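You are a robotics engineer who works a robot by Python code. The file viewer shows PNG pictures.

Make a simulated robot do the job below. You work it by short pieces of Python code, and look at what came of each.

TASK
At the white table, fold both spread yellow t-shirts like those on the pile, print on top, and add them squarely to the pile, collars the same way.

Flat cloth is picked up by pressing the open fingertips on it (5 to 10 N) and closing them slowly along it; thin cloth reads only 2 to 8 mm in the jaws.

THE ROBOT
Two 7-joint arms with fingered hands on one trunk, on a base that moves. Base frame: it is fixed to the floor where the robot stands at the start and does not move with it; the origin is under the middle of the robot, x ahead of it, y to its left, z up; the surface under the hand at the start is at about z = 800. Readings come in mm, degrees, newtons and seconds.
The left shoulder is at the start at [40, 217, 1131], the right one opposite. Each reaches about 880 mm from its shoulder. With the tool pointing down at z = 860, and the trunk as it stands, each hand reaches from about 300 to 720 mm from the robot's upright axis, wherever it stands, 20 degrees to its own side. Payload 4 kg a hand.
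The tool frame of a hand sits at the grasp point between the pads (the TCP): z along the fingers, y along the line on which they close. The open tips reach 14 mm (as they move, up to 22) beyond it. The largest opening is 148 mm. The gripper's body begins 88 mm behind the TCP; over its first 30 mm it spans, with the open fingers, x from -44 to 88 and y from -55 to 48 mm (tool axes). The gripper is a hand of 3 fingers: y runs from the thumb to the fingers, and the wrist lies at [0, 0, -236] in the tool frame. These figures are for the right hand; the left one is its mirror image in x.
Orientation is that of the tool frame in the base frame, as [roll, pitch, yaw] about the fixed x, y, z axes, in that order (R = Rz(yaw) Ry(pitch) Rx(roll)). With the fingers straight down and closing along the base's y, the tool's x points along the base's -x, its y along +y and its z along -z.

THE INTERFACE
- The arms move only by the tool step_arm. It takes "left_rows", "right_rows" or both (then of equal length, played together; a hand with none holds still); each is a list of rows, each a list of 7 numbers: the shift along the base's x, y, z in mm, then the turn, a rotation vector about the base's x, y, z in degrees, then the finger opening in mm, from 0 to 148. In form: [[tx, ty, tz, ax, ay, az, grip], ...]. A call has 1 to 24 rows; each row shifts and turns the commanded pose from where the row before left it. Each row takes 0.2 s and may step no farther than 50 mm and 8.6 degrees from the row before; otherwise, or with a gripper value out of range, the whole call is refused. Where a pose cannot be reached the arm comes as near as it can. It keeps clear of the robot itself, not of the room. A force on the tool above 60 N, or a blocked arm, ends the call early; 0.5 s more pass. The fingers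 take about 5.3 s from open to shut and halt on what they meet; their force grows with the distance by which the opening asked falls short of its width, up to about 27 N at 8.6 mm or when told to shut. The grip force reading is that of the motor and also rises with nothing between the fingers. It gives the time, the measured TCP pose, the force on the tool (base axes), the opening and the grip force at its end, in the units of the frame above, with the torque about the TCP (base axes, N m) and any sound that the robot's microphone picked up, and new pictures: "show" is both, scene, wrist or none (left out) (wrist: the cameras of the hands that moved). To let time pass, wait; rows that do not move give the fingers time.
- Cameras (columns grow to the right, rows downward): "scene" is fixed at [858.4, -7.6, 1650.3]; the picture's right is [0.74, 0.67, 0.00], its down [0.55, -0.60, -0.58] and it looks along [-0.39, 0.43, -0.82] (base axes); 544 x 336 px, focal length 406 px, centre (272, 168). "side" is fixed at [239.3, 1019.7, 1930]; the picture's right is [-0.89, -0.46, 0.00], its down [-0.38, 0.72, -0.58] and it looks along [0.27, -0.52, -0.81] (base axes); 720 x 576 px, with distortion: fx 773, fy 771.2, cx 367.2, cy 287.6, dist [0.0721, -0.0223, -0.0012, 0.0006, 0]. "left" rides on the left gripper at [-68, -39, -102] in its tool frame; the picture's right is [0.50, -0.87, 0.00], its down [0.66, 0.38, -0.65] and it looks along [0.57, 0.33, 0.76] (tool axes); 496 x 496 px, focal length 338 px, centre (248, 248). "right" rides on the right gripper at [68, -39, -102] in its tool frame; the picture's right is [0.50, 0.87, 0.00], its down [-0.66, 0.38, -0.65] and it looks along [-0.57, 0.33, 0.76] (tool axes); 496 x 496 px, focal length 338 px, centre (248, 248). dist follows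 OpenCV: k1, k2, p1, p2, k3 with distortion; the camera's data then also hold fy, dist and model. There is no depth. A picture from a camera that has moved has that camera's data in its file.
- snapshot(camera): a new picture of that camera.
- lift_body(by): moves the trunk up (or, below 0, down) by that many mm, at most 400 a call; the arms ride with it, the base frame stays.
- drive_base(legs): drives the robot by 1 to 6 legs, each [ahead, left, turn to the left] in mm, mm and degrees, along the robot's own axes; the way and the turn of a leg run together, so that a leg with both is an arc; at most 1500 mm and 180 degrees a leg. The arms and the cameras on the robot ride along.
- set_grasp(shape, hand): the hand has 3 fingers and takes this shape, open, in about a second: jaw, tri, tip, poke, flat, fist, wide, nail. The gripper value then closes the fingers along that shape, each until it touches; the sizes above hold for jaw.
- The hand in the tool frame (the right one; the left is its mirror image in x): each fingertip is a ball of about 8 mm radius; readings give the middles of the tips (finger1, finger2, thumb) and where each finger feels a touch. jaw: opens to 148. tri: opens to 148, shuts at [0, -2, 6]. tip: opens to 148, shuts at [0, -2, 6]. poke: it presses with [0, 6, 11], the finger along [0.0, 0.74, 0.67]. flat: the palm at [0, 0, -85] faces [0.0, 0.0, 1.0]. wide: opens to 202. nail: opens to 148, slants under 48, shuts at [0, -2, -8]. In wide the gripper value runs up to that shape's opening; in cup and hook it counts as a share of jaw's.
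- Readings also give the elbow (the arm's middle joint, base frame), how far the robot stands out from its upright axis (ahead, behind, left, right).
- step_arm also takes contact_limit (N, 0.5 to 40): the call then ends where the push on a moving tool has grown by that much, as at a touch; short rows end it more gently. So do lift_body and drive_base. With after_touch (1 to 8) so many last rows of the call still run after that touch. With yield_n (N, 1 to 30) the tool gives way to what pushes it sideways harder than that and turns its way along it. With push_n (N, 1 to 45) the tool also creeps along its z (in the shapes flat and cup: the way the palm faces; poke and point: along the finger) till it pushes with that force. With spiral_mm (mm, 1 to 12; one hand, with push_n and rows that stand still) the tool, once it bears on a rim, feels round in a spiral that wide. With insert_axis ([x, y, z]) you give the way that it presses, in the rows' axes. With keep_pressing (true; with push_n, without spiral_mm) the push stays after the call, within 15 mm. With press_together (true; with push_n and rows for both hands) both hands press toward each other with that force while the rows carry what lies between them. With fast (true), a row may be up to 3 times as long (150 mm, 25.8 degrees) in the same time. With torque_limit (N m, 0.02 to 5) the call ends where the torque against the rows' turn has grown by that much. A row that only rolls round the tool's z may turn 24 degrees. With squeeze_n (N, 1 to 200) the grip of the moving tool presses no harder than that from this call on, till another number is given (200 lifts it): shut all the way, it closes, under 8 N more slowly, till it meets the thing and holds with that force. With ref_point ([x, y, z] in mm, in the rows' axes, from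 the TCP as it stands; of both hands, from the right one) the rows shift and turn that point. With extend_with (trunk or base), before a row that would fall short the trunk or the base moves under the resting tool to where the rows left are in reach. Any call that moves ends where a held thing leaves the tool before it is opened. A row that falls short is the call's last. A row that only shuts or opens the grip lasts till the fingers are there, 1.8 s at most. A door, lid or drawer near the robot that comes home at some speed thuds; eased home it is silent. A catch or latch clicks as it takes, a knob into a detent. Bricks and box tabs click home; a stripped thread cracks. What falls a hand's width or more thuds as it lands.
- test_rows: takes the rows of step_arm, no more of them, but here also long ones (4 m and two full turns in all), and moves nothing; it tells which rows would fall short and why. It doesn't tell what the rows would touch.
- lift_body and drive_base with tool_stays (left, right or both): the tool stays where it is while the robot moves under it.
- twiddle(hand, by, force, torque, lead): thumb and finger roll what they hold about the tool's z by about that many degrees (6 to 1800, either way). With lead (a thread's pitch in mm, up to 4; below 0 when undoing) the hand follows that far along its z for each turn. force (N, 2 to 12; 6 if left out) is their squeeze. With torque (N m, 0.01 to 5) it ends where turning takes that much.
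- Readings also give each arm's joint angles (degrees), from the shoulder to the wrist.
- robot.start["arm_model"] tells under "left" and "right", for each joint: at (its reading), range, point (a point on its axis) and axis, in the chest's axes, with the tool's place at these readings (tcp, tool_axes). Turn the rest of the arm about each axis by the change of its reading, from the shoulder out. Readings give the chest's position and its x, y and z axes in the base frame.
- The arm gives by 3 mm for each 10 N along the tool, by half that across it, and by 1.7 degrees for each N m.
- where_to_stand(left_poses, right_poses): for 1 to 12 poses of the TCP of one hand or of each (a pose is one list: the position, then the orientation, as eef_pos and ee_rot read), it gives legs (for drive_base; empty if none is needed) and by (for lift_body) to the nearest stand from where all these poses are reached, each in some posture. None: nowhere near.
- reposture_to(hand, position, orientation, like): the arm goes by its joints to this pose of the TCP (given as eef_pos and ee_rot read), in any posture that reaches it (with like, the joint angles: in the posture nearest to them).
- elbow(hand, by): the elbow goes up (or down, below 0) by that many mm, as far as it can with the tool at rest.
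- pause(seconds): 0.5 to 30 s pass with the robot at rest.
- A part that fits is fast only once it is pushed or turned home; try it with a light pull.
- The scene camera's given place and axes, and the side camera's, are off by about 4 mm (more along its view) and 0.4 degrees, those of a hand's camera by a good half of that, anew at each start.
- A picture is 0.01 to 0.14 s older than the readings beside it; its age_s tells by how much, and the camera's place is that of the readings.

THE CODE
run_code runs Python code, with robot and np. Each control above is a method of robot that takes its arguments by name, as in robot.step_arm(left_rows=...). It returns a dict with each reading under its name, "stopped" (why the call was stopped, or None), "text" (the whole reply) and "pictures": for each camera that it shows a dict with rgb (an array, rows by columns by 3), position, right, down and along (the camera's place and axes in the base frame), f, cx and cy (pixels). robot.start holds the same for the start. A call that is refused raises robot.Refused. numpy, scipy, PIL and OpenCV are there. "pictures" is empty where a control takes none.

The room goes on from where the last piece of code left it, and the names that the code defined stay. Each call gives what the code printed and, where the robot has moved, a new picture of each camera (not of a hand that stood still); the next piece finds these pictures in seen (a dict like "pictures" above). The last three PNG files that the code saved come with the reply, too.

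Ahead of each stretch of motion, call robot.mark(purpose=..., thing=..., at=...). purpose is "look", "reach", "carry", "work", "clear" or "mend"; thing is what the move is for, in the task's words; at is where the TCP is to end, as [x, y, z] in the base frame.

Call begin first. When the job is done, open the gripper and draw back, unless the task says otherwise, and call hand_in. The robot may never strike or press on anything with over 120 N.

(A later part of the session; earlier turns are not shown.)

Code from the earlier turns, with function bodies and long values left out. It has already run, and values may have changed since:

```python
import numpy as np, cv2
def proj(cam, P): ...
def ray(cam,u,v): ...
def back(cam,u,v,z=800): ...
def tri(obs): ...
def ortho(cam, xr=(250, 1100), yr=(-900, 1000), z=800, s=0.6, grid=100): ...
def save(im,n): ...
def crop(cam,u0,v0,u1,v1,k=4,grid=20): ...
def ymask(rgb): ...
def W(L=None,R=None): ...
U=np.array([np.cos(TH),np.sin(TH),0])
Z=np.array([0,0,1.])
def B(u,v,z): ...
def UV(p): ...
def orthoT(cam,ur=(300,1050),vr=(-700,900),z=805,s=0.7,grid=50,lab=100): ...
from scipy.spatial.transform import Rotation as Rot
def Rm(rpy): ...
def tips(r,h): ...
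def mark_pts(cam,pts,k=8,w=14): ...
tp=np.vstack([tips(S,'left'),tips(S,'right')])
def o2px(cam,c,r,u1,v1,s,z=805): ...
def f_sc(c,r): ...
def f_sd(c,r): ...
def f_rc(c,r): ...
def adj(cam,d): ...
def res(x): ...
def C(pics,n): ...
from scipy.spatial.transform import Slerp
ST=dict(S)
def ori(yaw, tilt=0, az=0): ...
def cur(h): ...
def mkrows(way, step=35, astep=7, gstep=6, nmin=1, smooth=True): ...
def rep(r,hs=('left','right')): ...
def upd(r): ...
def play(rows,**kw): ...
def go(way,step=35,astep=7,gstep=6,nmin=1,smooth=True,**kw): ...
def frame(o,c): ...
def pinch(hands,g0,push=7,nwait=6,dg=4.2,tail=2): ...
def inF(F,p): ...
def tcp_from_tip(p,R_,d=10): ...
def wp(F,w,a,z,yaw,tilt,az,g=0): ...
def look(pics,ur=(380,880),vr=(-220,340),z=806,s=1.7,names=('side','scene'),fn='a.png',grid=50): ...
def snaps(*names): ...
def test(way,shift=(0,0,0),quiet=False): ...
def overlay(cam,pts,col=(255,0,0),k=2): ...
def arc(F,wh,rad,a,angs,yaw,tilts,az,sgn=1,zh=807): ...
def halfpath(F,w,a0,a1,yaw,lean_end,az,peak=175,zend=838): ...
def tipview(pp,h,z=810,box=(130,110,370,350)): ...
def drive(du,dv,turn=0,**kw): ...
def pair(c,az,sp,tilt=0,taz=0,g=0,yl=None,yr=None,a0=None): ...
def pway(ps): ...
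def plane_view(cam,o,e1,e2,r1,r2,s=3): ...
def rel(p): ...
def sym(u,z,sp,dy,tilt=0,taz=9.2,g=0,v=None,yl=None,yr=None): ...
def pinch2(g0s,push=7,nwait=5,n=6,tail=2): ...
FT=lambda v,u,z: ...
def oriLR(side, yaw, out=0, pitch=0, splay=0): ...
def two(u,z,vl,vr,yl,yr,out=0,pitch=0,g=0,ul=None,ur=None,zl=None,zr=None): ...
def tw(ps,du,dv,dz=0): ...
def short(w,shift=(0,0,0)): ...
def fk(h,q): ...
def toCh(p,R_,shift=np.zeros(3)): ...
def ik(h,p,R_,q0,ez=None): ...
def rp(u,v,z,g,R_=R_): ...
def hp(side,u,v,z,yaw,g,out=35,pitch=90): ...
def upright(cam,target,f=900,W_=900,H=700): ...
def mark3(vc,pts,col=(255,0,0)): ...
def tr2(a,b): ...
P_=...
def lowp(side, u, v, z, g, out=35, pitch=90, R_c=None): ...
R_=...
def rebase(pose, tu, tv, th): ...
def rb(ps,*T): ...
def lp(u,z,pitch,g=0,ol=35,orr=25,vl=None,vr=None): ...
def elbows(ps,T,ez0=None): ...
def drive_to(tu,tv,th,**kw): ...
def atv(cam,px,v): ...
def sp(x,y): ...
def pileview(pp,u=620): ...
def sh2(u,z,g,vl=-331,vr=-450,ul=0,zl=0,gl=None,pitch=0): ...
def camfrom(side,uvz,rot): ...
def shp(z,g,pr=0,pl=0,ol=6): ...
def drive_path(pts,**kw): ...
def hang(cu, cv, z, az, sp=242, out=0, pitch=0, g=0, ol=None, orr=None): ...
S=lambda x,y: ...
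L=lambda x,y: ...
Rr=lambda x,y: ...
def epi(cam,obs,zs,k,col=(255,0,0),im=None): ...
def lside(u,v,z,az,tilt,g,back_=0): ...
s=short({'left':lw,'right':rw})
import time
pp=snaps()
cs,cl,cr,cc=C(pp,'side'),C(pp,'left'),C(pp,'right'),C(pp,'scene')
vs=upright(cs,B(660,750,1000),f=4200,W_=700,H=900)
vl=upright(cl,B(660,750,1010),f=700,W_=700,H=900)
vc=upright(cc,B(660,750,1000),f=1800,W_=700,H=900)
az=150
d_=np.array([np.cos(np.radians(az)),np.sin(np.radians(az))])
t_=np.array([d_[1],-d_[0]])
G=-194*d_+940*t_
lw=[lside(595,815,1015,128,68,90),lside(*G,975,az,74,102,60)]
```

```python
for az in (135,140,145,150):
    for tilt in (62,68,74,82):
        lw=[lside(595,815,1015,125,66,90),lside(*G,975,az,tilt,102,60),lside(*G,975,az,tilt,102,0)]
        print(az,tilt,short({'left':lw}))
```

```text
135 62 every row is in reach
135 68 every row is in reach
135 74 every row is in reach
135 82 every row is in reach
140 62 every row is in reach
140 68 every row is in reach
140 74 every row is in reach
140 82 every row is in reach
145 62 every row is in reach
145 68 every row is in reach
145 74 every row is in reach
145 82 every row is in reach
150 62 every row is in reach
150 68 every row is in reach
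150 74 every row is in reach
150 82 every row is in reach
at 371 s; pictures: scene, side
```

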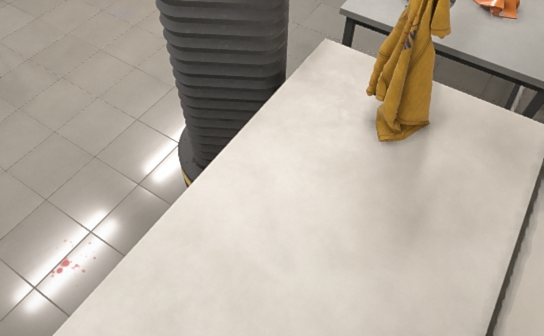

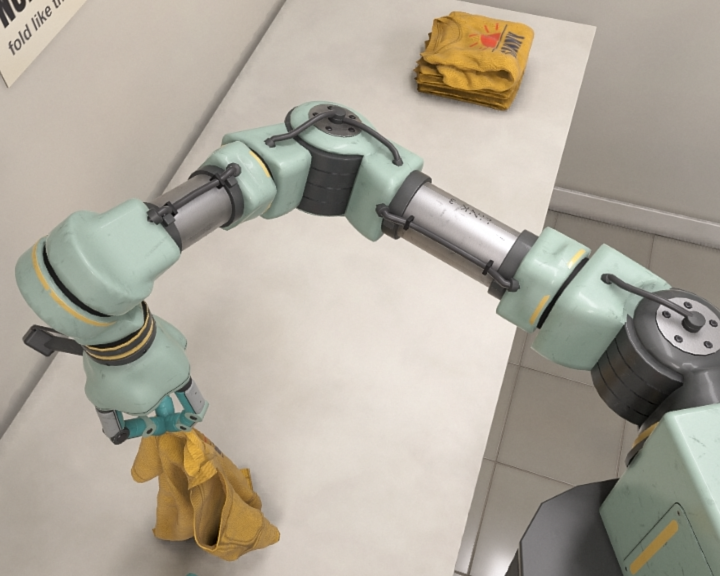

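```python
az=143; G=np.array([636.,715.])
lw=[lside(600,815,1015,124,66,90),lside(*G,975,az,74,102,60)]
s=short({'left':lw+[lside(*G,975,az,74,102,0)]}); print(s); assert 'short' not in s
robot.mark(purpose='mend',thing='second yellow t-shirt (take the slipped shoulder again)',at=[float(x) for x in B(*G,975)])
r=go({'left':lw},step=25,astep=7,gstep=5.5)
pp=snaps()
cs,cl,cr,cc=C(pp,'side'),C(pp,'left'),C(pp,'right'),C(pp,'scene')
R_=lw[-1][1]; tp=[t+60*R_.apply([0,0,1]) for t in tips(ST,'left')]; print([UV(t).round(0) for t in tp])
def dots(vc,pts,col=(255,0,0)):
    im=vc['rgb'].copy()
    for p in pts:
        uv,_=proj(vc,p); cv2.circle(im,(int(uv[0]),int(uv[1])),5,col,2)
    return im
vs=upright(cs,B(640,730,980),f=4200,W_=700,H=900); vl=upright(cl,B(630,730,975),f=500,W_=700,H=900); vc=upright(cc,B(640,730,980),f=2400,W_=700,H=900)
P_=tp+[B(*G,975)]
save(np.hstack([dots(vs,P_),dots(vl,P_)]),'a.png'); save(dots(vc,P_),'b.png')
```

```text
every row is in reach
t 373.1 stopped None base [-4.4, 734.6, 38.5]
  left uvz [589.6 750.2 992. ] rot [179.6, -73.9, -27.6] F [0.5, 1.9, 0.1] w 100.5 gf 0.0 elb [-1.0, 1022.0, 993.0] q [20.1, 4.8, -53.6, 102.2, -157.8, 42.2, 66.2]
[array([611., 698., 925.]), array([ 633.,  680., 1023.]), array([676., 760., 974.])]
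at 373 s; pictures: scene, left, side, a.png, b.png
```

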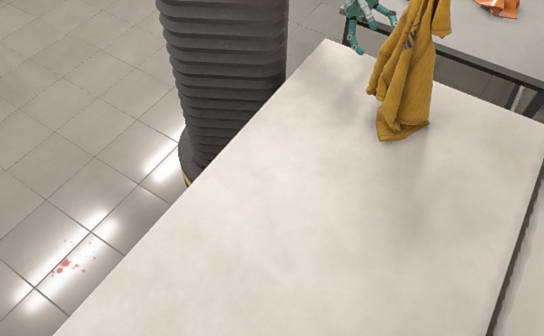

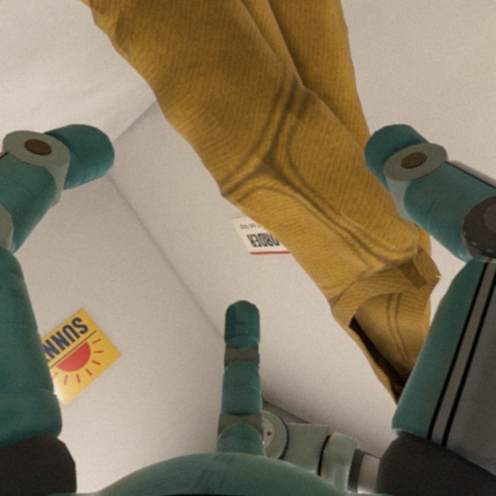

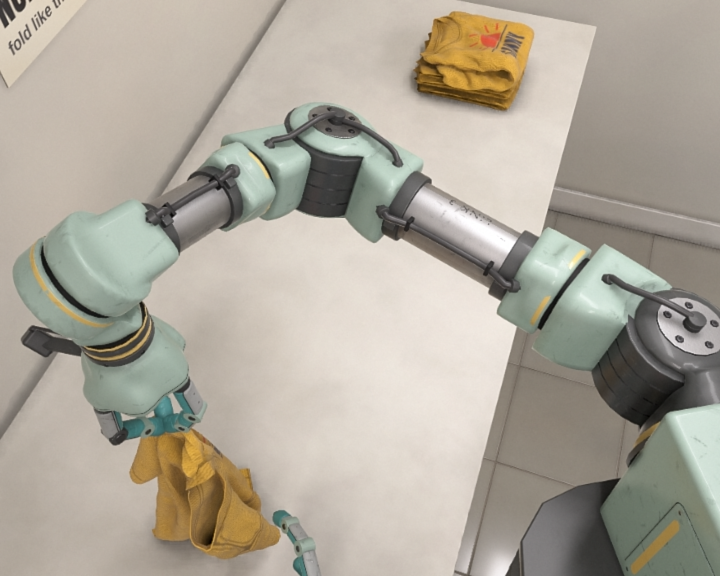

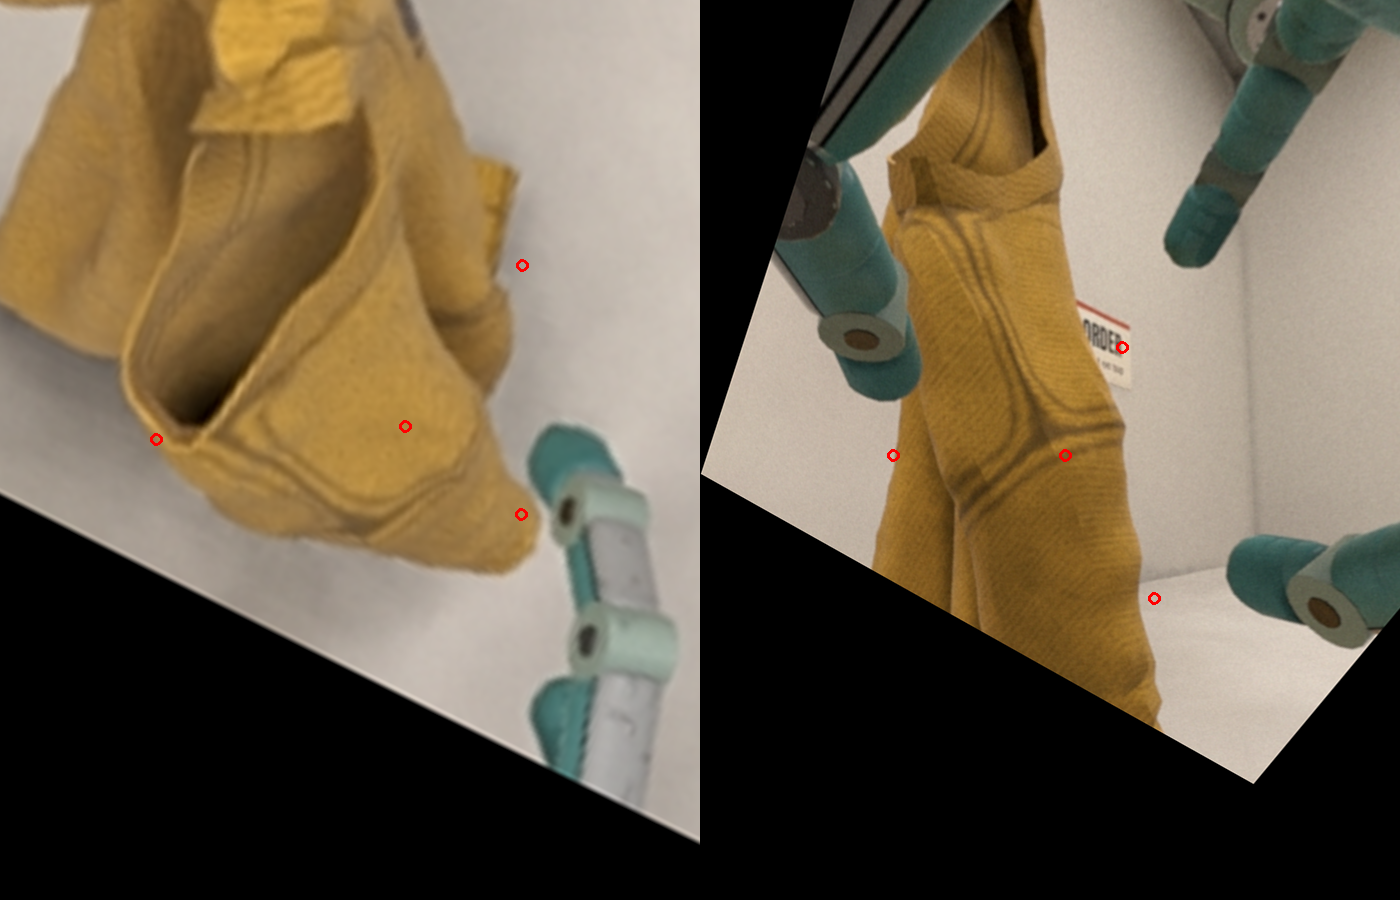

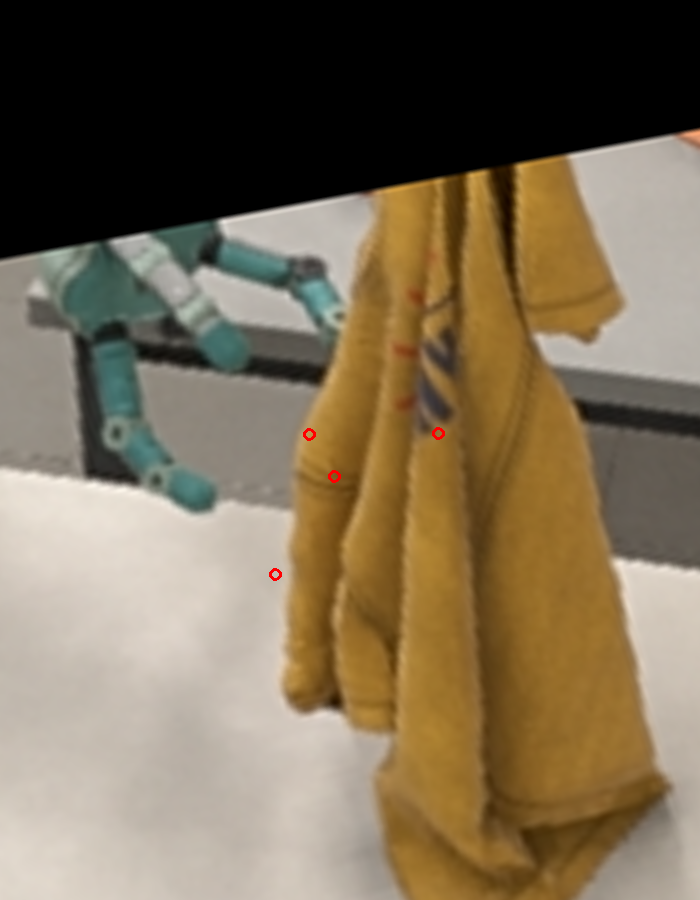

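```python
for n,o in (('seam end',[(vs,375,518),(vl,340,437)]),('seam end3',[(vs,375,518),(vl,340,437),(vc,298,474)]),('collar tip',[(vs,190,443),(vl,222,160)]),('collar base',[(vs,225,428),(vl,240,213)]),('front seam',[(vs,470,470),(vl,424,432)]),('back seam',[(vs,250,530),(vl,258,505)])):
    p,e=tri(o); q=UV(p); print(n,q.round(0),np.round(e,1),'out,lat',round(q[0]*-.799+q[1]*.602),round(q[0]*.602+q[1]*.799))
for t in tp: q=UV(t); print('tip',round(q[0]*-.799+q[1]*.602),round(q[0]*.602+q[1]*.799),q[2].round())
```

```text
seam end [625. 738. 978.] [1.3 1.3] out,lat -55 966
seam end3 [623. 734. 971.] [ 3.7  9.3 12.1] out,lat -56 961
collar tip [ 645.  774. 1062.] [0.7 0.7] out,lat -49 1006
collar base [ 646.  764. 1049.] [0.6 0.6] out,lat -56 999
front seam [614. 713. 981.] [1.8 1.8] out,lat -62 939
back seam [648. 755. 957.] [1.1 1.1] out,lat -63 993
tip -69 925 925.0
tip -96 925 1023.0
tip -83 1014 974.0
at 373 s; pictures: none, as the robot has not moved
```

```python
G=np.array([637.5,715.]); lw=[lside(*G,994,143,79,102,35),lside(*G,995,143,80,96,0)]
s=short({'left':lw}); print(s); assert 'short' not in s
r=go({'left':lw},step=14)
assert not r['stopped']
gs=list(np.linspace(96,0,18)[1:])+[0,0]
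r=play({'left_rows':[[0,0,0,0,0,0,g] for g in gs]}); rep(r)
pp=snaps()
cs,cl,cr,cc=C(pp,'side'),C(pp,'left'),C(pp,'right'),C(pp,'scene')
vs=upright(cs,B(640,730,980),f=4200,W_=700,H=900); vl=upright(cl,B(630,730,995),f=500,W_=700,H=900); vc=upright(cc,B(640,730,980),f=2400,W_=700,H=900)
save(np.hstack([vs['rgb'],vl['rgb']]),'a.png'); save(vc['rgb'],'b.png')
```

```text
every row is in reach
t 377.2 stopped None base [-4.4, 734.6, 38.5]
  left uvz [636.9 714.2 994.5] rot [-179.6, -79.6, -27.9] F [-0.1, 1.3, 0.0] w 95.9 gf 0.1 elb [39.0, 993.0, 1002.0] q [22.5, -2.7, -54.6, 88.7, -149.6, 29.4, 61.9]
t 382.8 stopped None base [-4.4, 734.6, 38.5]
  left uvz [636.9 714.5 994.7] rot [-179.4, -79.6, -28.0] F [-0.1, 1.3, 0.4] w 18.0 gf 26.9 elb [39.0, 993.0, 1002.0] q [22.5, -2.7, -54.6, 88.7, -149.7, 29.5, 61.9]
  right uvz [ 693.8  709.7 1224. ] rot [179.2, 2.4, -16.4] F [-0.1, 0.3, 0.0] w 11.6 gf 26.8 elb [522.0, 550.0, 1375.0] q [98.4, 48.8, -78.2, 93.6, 151.8, -137.9, -115.6]
at 383 s; pictures: scene, left, side, a.png, b.png
```

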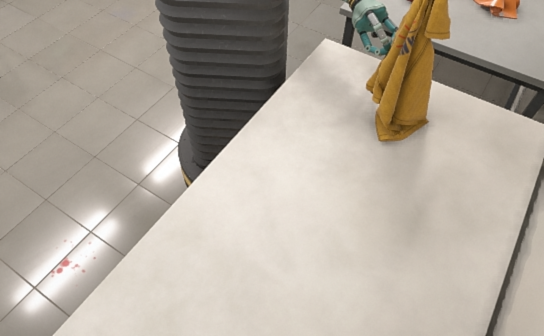

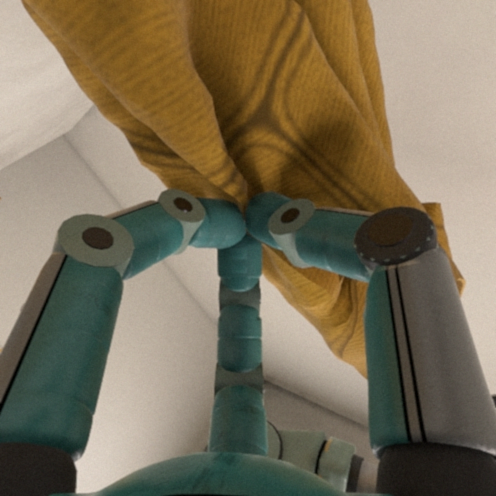

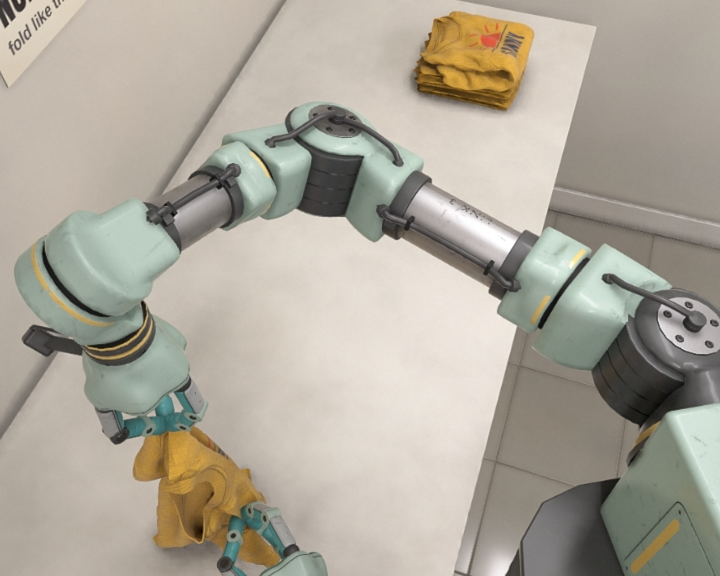

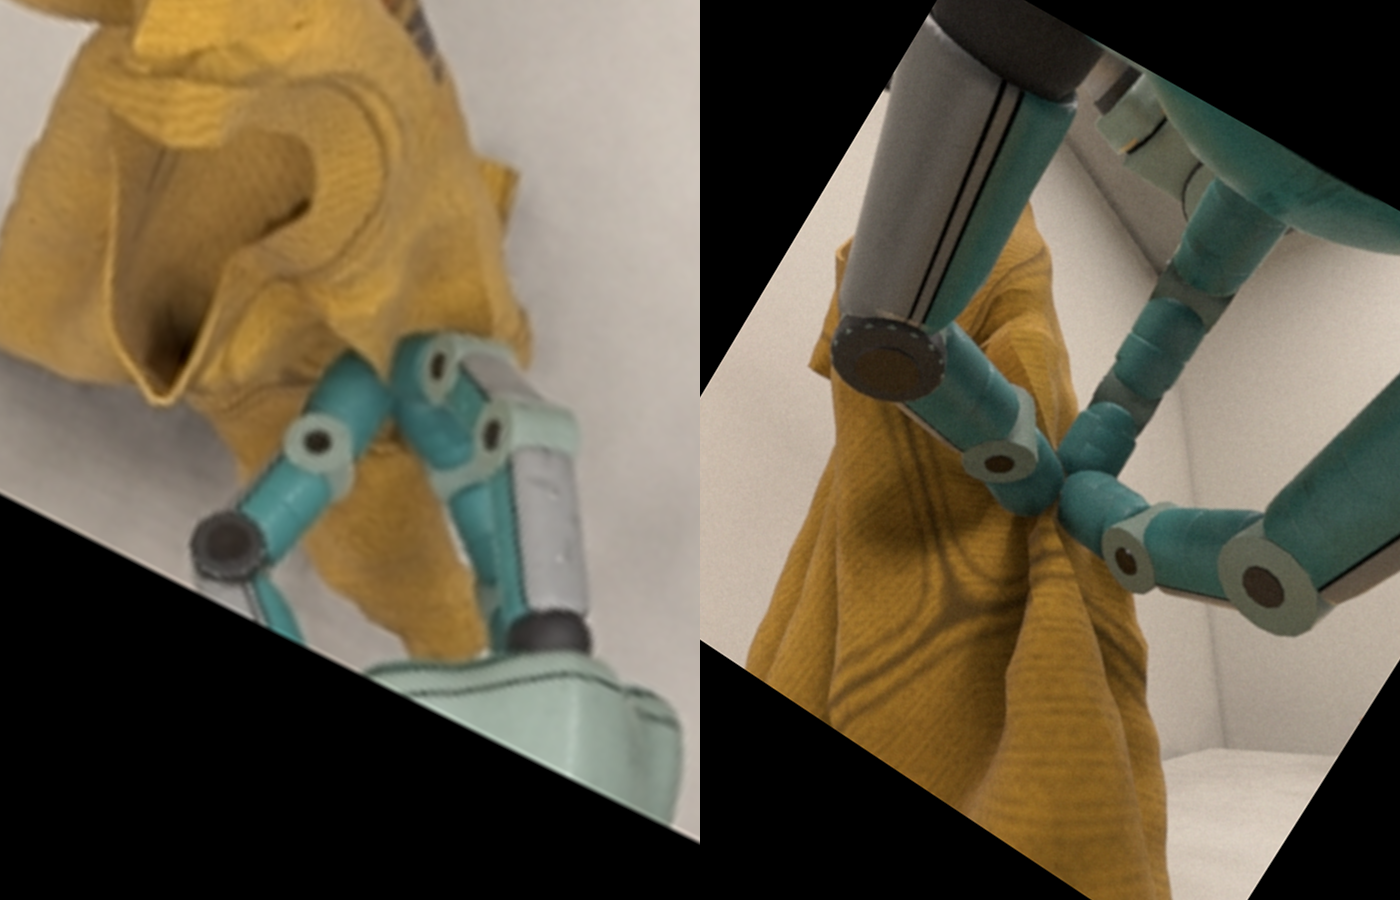

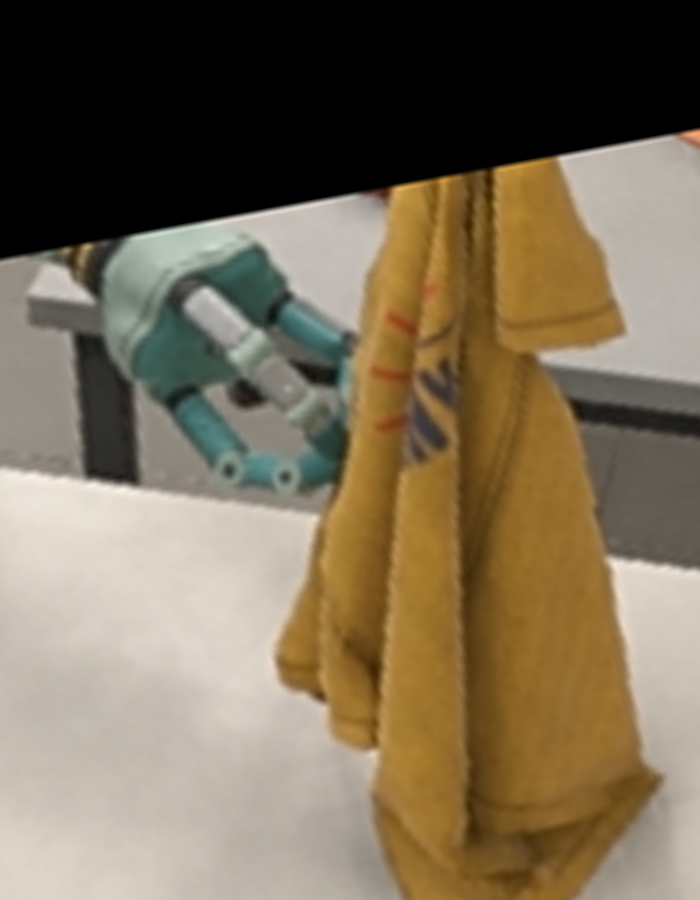

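```python
def hang2(cu,cv,z,az,sp=222,out=0,pitch=0,g=0,ol=None,orr=None,dz=-20,du=0):
    l,r_=hang(cu,cv,z,az,sp,out,pitch,g,ol,orr)
    return ((l[0]+dz*Z+du*U,l[1],g),r_)
tl=np.array(ST['left_eef_pos'])+10*Rm(ST['left_ee_rot']).apply([0,0,1]); tr=np.array(ST['right_eef_pos'])+10*Rm(ST['right_ee_rot']).apply([0,0,1])
print(UV(tl).round(),UV(tr).round(),np.linalg.norm(tl-tr))
fin=hang2(690,735,1226,135,out=10,ol=25,pitch=4)
Rl0=Rm(ST['left_ee_rot']); Rr0=Rm(ST['right_ee_rot'])
tl1=fin[0][0]+10*fin[0][1].apply([0,0,1]); tr1=fin[1][0]+10*fin[1][1].apply([0,0,1])
ps=[]
for f in (.25,.5,.75,1):
    a=(tl-tr); b=(tl1-tr1); n=a/np.linalg.norm(a)*(1-f)+b/np.linalg.norm(b)*f; n/=np.linalg.norm(n)
    pr=tr+(tr1-tr)*f; pl=pr+n*(218 if f<1 else np.linalg.norm(b))
    Rl=Slerp([0,1],Rot.concatenate([Rl0,fin[0][1]]))(f); Rr_=Slerp([0,1],Rot.concatenate([Rr0,fin[1][1]]))(f)
    ps.append(((tcp_from_tip(pl,Rl),Rl,0),(tcp_from_tip(pr,Rr_),Rr_,0))); print(UV(pl).round(),UV(pr).round())
p_sp=ps
T=(112,355,0); T2=(-55,355,0)
p_rot=[hang2(720,290,1226,97,out=13,ol=22,pitch=14),hang2(850,400,1222,90,out=15,ol=20,pitch=26)]
p_dn=[hang2(800,400,1175,90,out=18,pitch=28),hang2(710,400,1080,90,out=22,pitch=30,dz=-17,du=8),hang2(610,400,960,90,out=28,pitch=38,dz=-13,du=14)]
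print(short(pway(p_sp+rb(p_rot+p_dn,*T))))
```

```text
[645. 709. 993.] [ 693.  710. 1214.] 226.3821899652991
[ 625.  741. 1022.] [ 712.  696. 1217.]
[ 603.  780. 1072.] [ 731.  683. 1220.]
[ 600.  806. 1143.] [ 750.  670. 1223.]
[ 612.  813. 1206.] [ 768.  657. 1226.]
left hand would fall short: row 1, 2, 3, 4, 5 (row 1: joint 5 at its end; short by 15.0 mm and 4.0 degrees
at 383 s; pictures: scene, side
```

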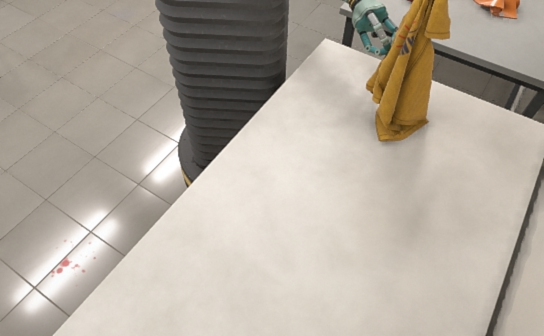

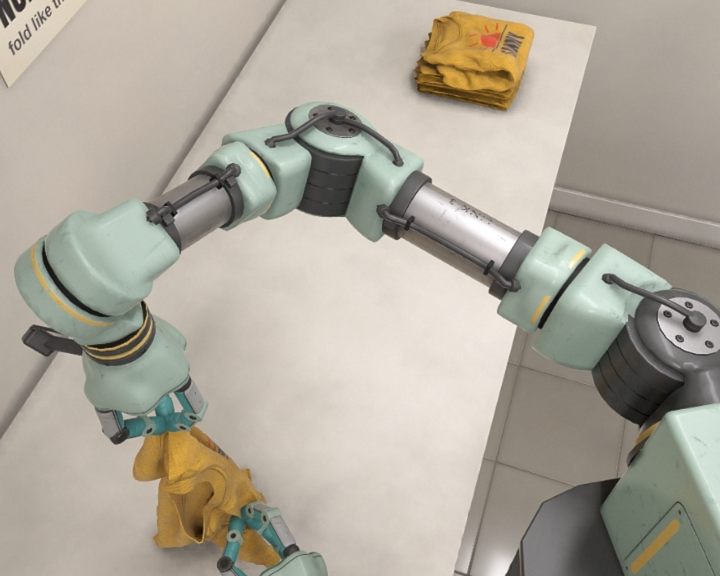

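```python
def spread(ors):
    ps=[]
    for f,(yw,ti,a_) in zip((.25,.5,.75,1),ors):
        a=(tl-tr); b=(tl1-tr1); n=a/np.linalg.norm(a)*(1-f)+b/np.linalg.norm(b)*f; n/=np.linalg.norm(n)
        pr=tr+(tr1-tr)*f; pl=pr+n*(218 if f<1 else np.linalg.norm(b))
        Rl=ori(yw,ti,a_); Rr_=Slerp([0,1],Rot.concatenate([Rr0,fin[1][1]]))(f)
        ps.append(((tcp_from_tip(pl,Rl),Rl,0),(tcp_from_tip(pr,Rr_),Rr_,0)))
    return ps
for ors in ([(145,70,135),(145,56,122),(150,42,118),(160,30,120)],[(140,70,128),(140,56,112),(145,42,108),(155,30,110)],[(145,72,140),(145,62,128),(150,50,122),(160,40,122)]):
    p_sp=spread(ors); print(short(pway(p_sp+rb(p_rot+p_dn,*T))))
    q=np.array(ST['left_joint angles']); CH=np.array(ST['chest position']); CA=np.array(ST['chest axes'])
    for p_ in p_sp:
        q,e,el=ik('left',CA@(p_[0][0]-CH),Rot.from_matrix(CA)*p_[0][1],q); print('  ',np.round(q),np.round(e,1))
print(robot.start['arm_model']['left']['range'])
```

```text
every row is in reach
   [  37.    5.  -56.   91. -125.   50.   53.] 0.0
   [  54.    9.  -59.   91. -119.   73.   60.] 0.0
   [  71.    8.  -63.   90. -118.   90.   70.] 0.0
   [  86.    2.  -66.   81. -119.  102.   78.] 0.0
every row is in reach
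   [  39.    3.  -53.   84. -116.   58.   39.] 0.0
   [  57.    6.  -58.   81. -111.   81.   46.] 0.0
   [  73.    5.  -62.   81. -113.   95.   58.] 0.0
   [  87.    0.  -66.   75. -116.  105.   68.] 0.0
every row is in reach
   [  35.    6.  -57.   94. -132.   45.   57.] 0.0
   [  49.   11.  -57.   96. -121.   65.   61.] 0.0
   [  65.   11.  -59.   94. -118.   82.   70.] 0.0
   [  79.    6.  -61.   87. -118.   94.   80.] 0.0
[[-66.0, 170.0], [-23.0, 147.0], [-147.0, 147.0], [2.0, 144.0], [-164.0, 164.0], [-164.0, 164.0], [-172.0, 172.0]]
at 383 s; pictures: scene, side
```

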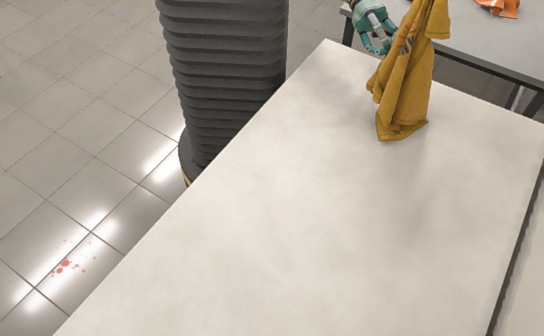

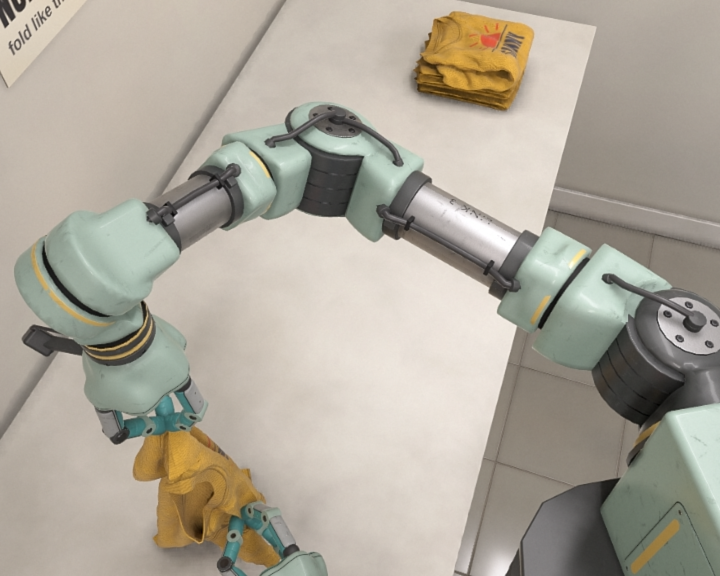

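```python
p_sp=spread([(145,70,135),(145,57,122),(148,45,118),(155,35,120)])
s=short(pway(p_sp)); print(s); assert 'short' not in s
robot.mark(purpose='mend',thing='second yellow t-shirt (spread it between the hands)',at=[float(x) for x in p_sp[-1][0][0]])
r=go(pway(p_sp),step=24,astep=6)
pp=snaps()
cs,cl,cr,cc=C(pp,'side'),C(pp,'left'),C(pp,'right'),C(pp,'scene')
vs=upright(cs,B(690,735,1050),f=1700,W_=700,H=900); vc=upright(cc,B(690,735,980),f=1500,W_=700,H=900)
save(np.hstack([vs['rgb'],vc['rgb']]),'a.png')
```

```text
every row is in reach
t 386.2 stopped None base [-4.4, 734.6, 38.5]
  left uvz [ 609.9  819.1 1214.5] rot [157.9, -28.5, -19.0] F [0.2, 0.0, -0.1] w 16.5 gf 27.0 elb [173.0, 1163.0, 1316.0] q [85.9, 5.7, -68.7, 85.1, -111.7, 91.7, 77.8]
  right uvz [ 768.9  654.7 1236.4] rot [-180.0, 10.8, -57.1] F [-0.3, 0.3, -1.3] w 11.6 gf 26.7 elb [516.0, 516.0, 1378.0] q [100.2, 54.1, -79.6, 75.6, 148.6, -131.1, -101.8]
at 386 s; pictures: scene, right, left, side, a.png
```

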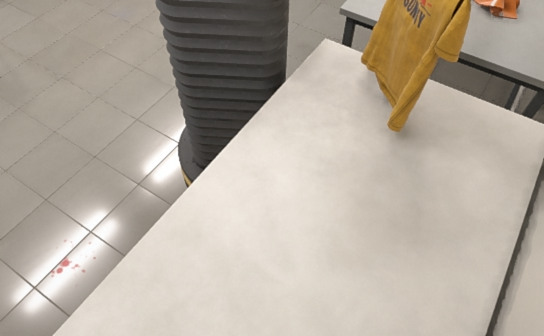

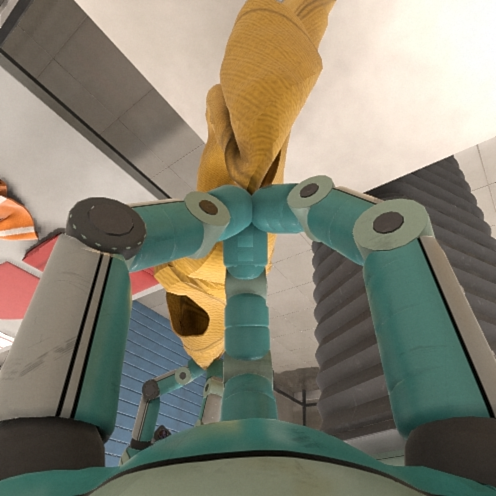

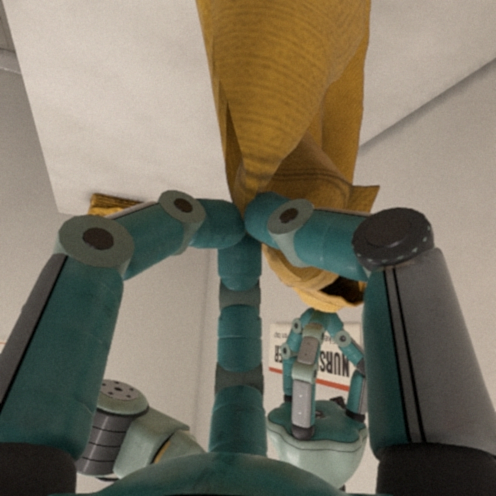

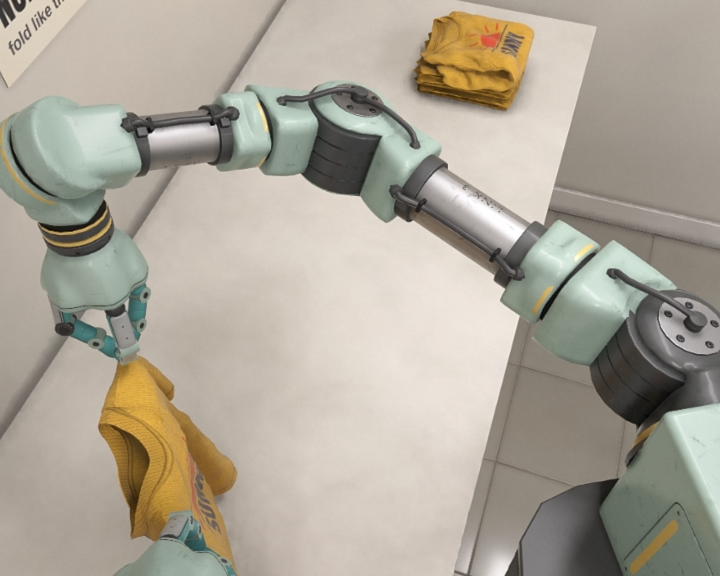

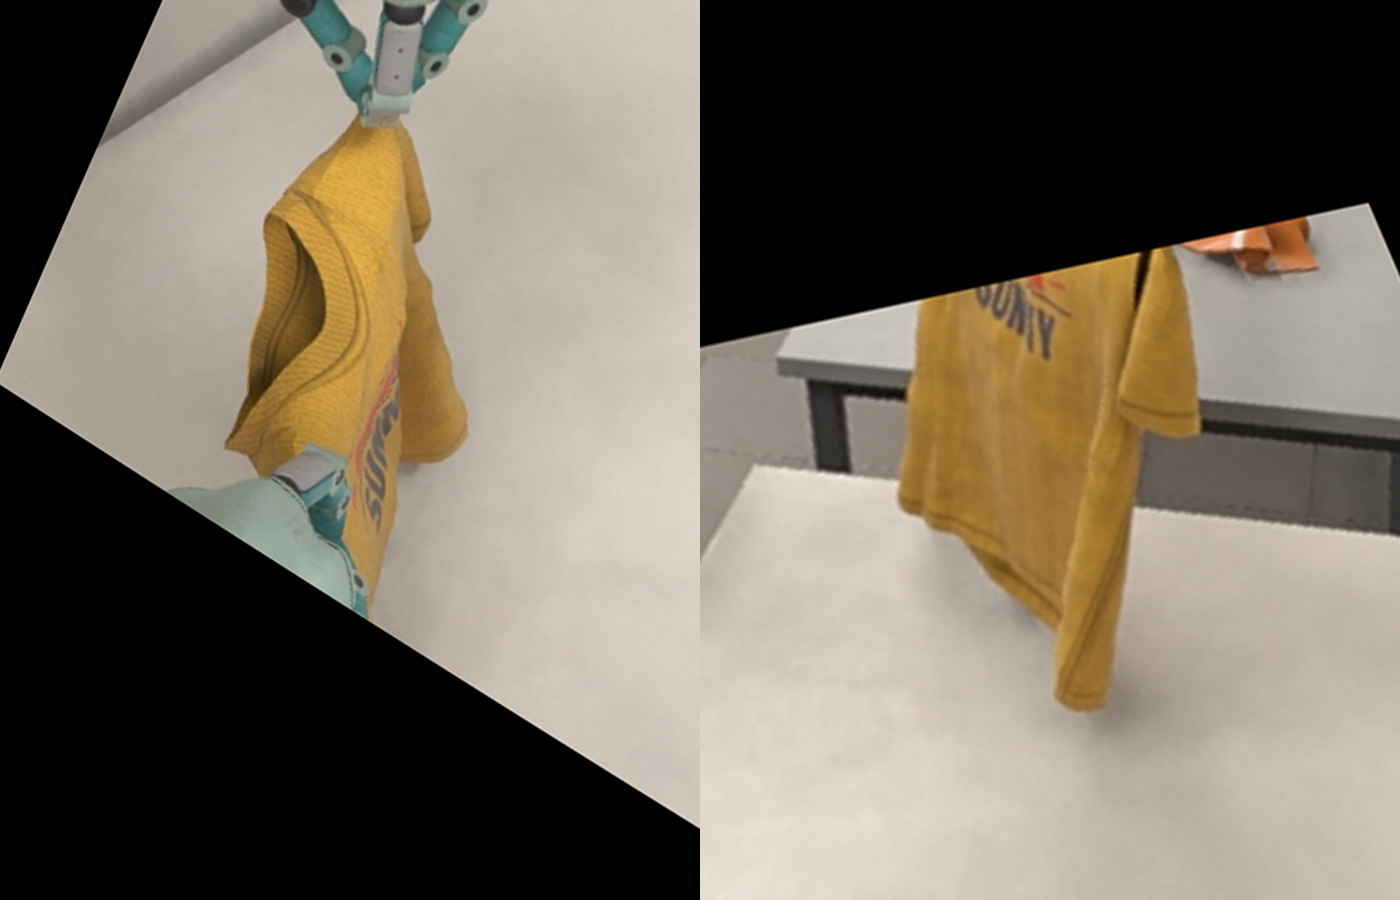

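```python
pp=snaps()
cs,cl,cr,cc=C(pp,'side'),C(pp,'left'),C(pp,'right'),C(pp,'scene')
vs=upright(cs,B(690,735,1050),f=1700,W_=700,H=900); vc=upright(cc,B(690,735,980),f=1500,W_=700,H=900)
save(np.hstack([vs['rgb'],vc['rgb']]),'a.png')
save(np.hstack([cv2.resize(pp[h]['rgb'],None,fx=1.5,fy=1.5,interpolation=cv2.INTER_CUBIC) for h in ('left','right')]),'b.png')
p,e=tri([(vs,440,455),(vc,365,708)]); print(UV(p).round(),e)
```

```text
[722. 627. 823.] [1.1550872464411028, 1.15508724644095]
at 388 s; pictures: a.png, b.png
```

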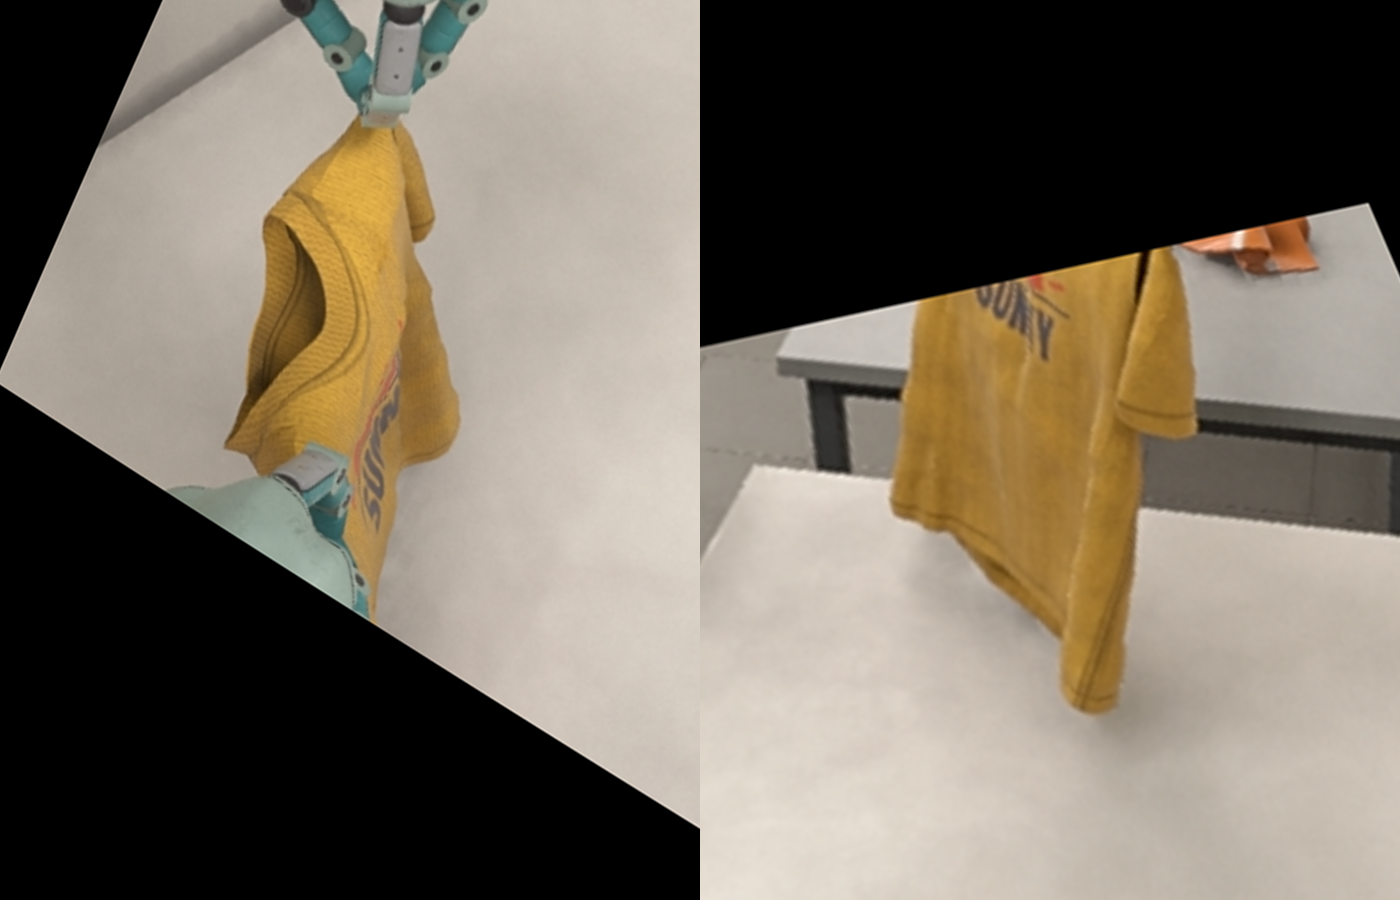

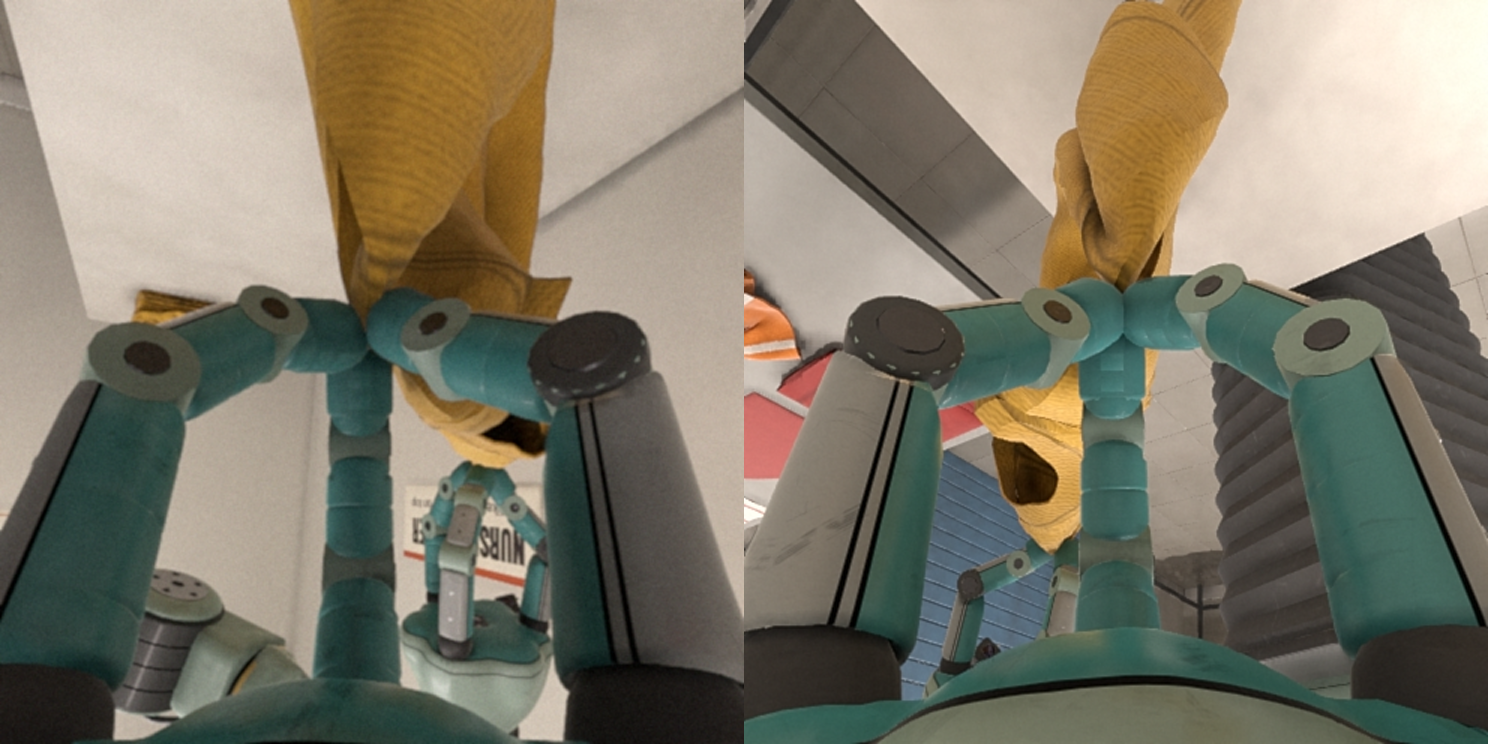

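```python
robot.mark(purpose='carry',thing='second yellow t-shirt (to the middle of the table, print toward the robot)',at=[float(x) for x in B(600,0,1236)])
r=drive_path([(72,570,0),(110,365,None)])
pp=snaps()
cs,cl,cr,cc=C(pp,'side'),C(pp,'left'),C(pp,'right'),C(pp,'scene')
c_=(np.array(ST['left_eef_pos'])+ST['right_eef_pos'])/2; c_[2]=1020
vs=upright(cs,c_,f=2000,W_=700,H=900); vc=upright(cc,c_,f=900,W_=700,H=900)
save(np.hstack([vs['rgb'],vc['rgb']]),'a.png')
```

```text
[[ -80.1 -141.9  -29.3]
 [  38.  -205.     0. ]]
t 392.0 stopped None base [48.7, 382.4, 9.1]
  left uvz [ 589.7  208.  1214.9] rot [157.9, -28.5, -48.3] F [0.1, 0.5, -0.2] w 16.5 gf 27.0 elb [414.0, 668.0, 1316.0] q [86.0, 5.8, -68.7, 85.1, -111.6, 91.8, 77.6]
  right uvz [ 648.8  -12.9 1237. ] rot [180.0, 10.7, -86.2] F [-0.6, 0.2, -1.0] w 11.1 gf 26.4 elb [399.0, -64.0, 1378.9] q [100.2, 54.0, -79.6, 75.6, 148.6, -131.1, -101.8]
base uv [109. 370.   0.] th -0.1
at 392 s; pictures: scene, right, left, side, a.png
```

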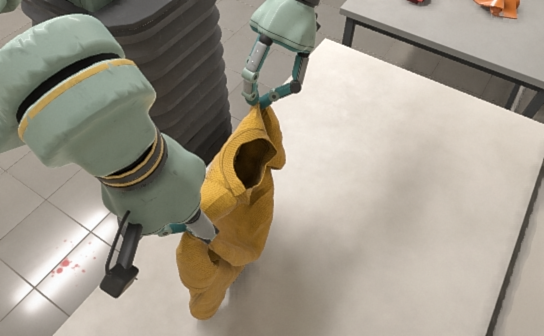

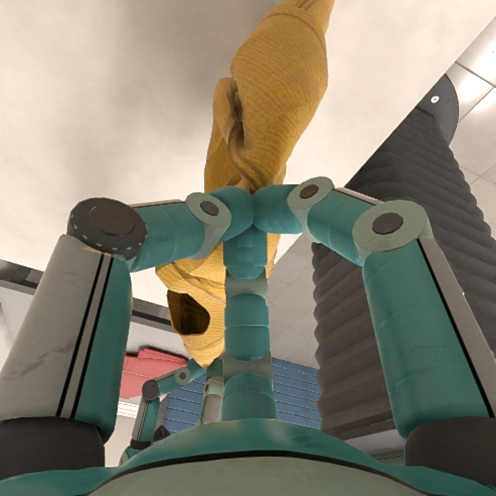

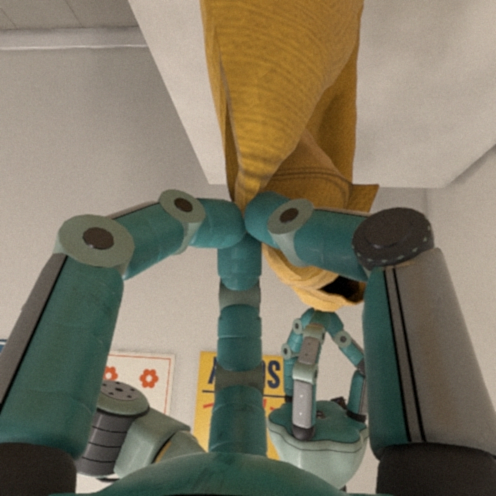

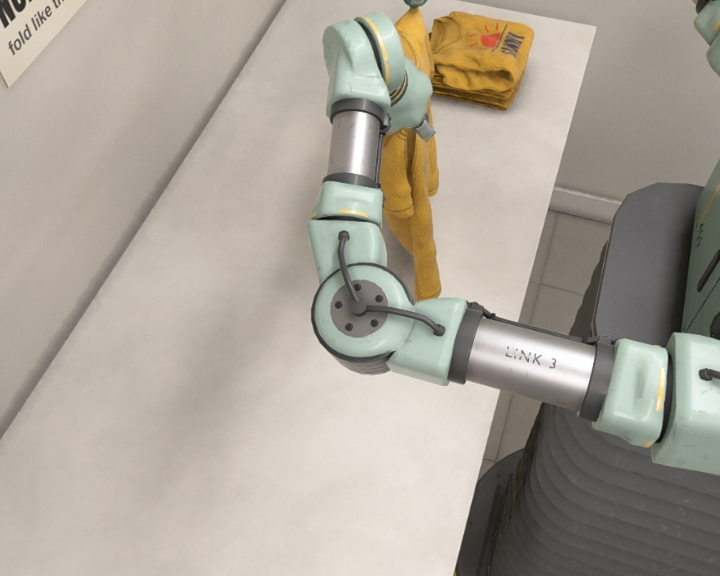

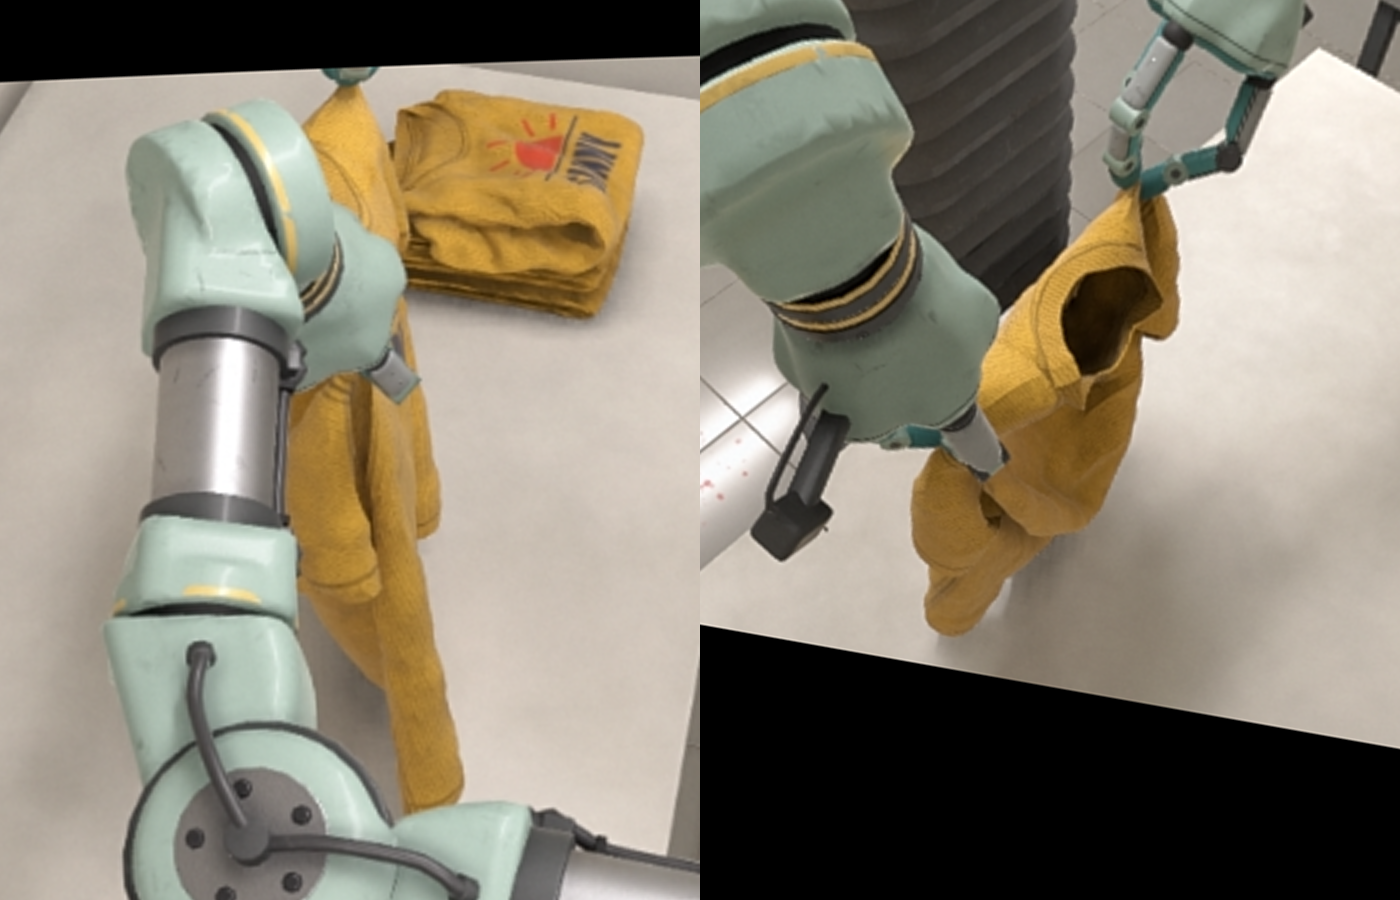

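```python
for z in (820,835): print(z,'side L',UV(back(vs,435,808,z)).round(),'side R',UV(back(vs,430,535,z)).round(),'back hem',UV(back(vs,380,685,z)).round(),'scene R',UV(back(vc,248,630,z)).round())
p_rot=[hang2(715,250,1228,98,out=13,ol=30,pitch=14),hang2(845,385,1226,90,out=15,ol=25,pitch=26)]
p_dn=[hang2(790,400,1170,90,out=18,ol=25,pitch=28),hang2(705,415,1080,90,out=22,ol=28,pitch=30,dz=-17,du=5),hang2(605,415,960,90,out=28,ol=32,pitch=38,dz=-13,du=10)]
print(short(pway(p_rot+p_dn)))
```

```text
820 side L [532. 215. 820.] side R [588. -22. 820.] back hem [591. 124. 820.] scene R [608. -31. 820.]
835 side L [530. 225. 835.] side R [585.  -9. 835.] back hem [588. 135. 835.] scene R [612. -33. 835.]
every row is in reach
at 394 s; pictures: scene, side
```

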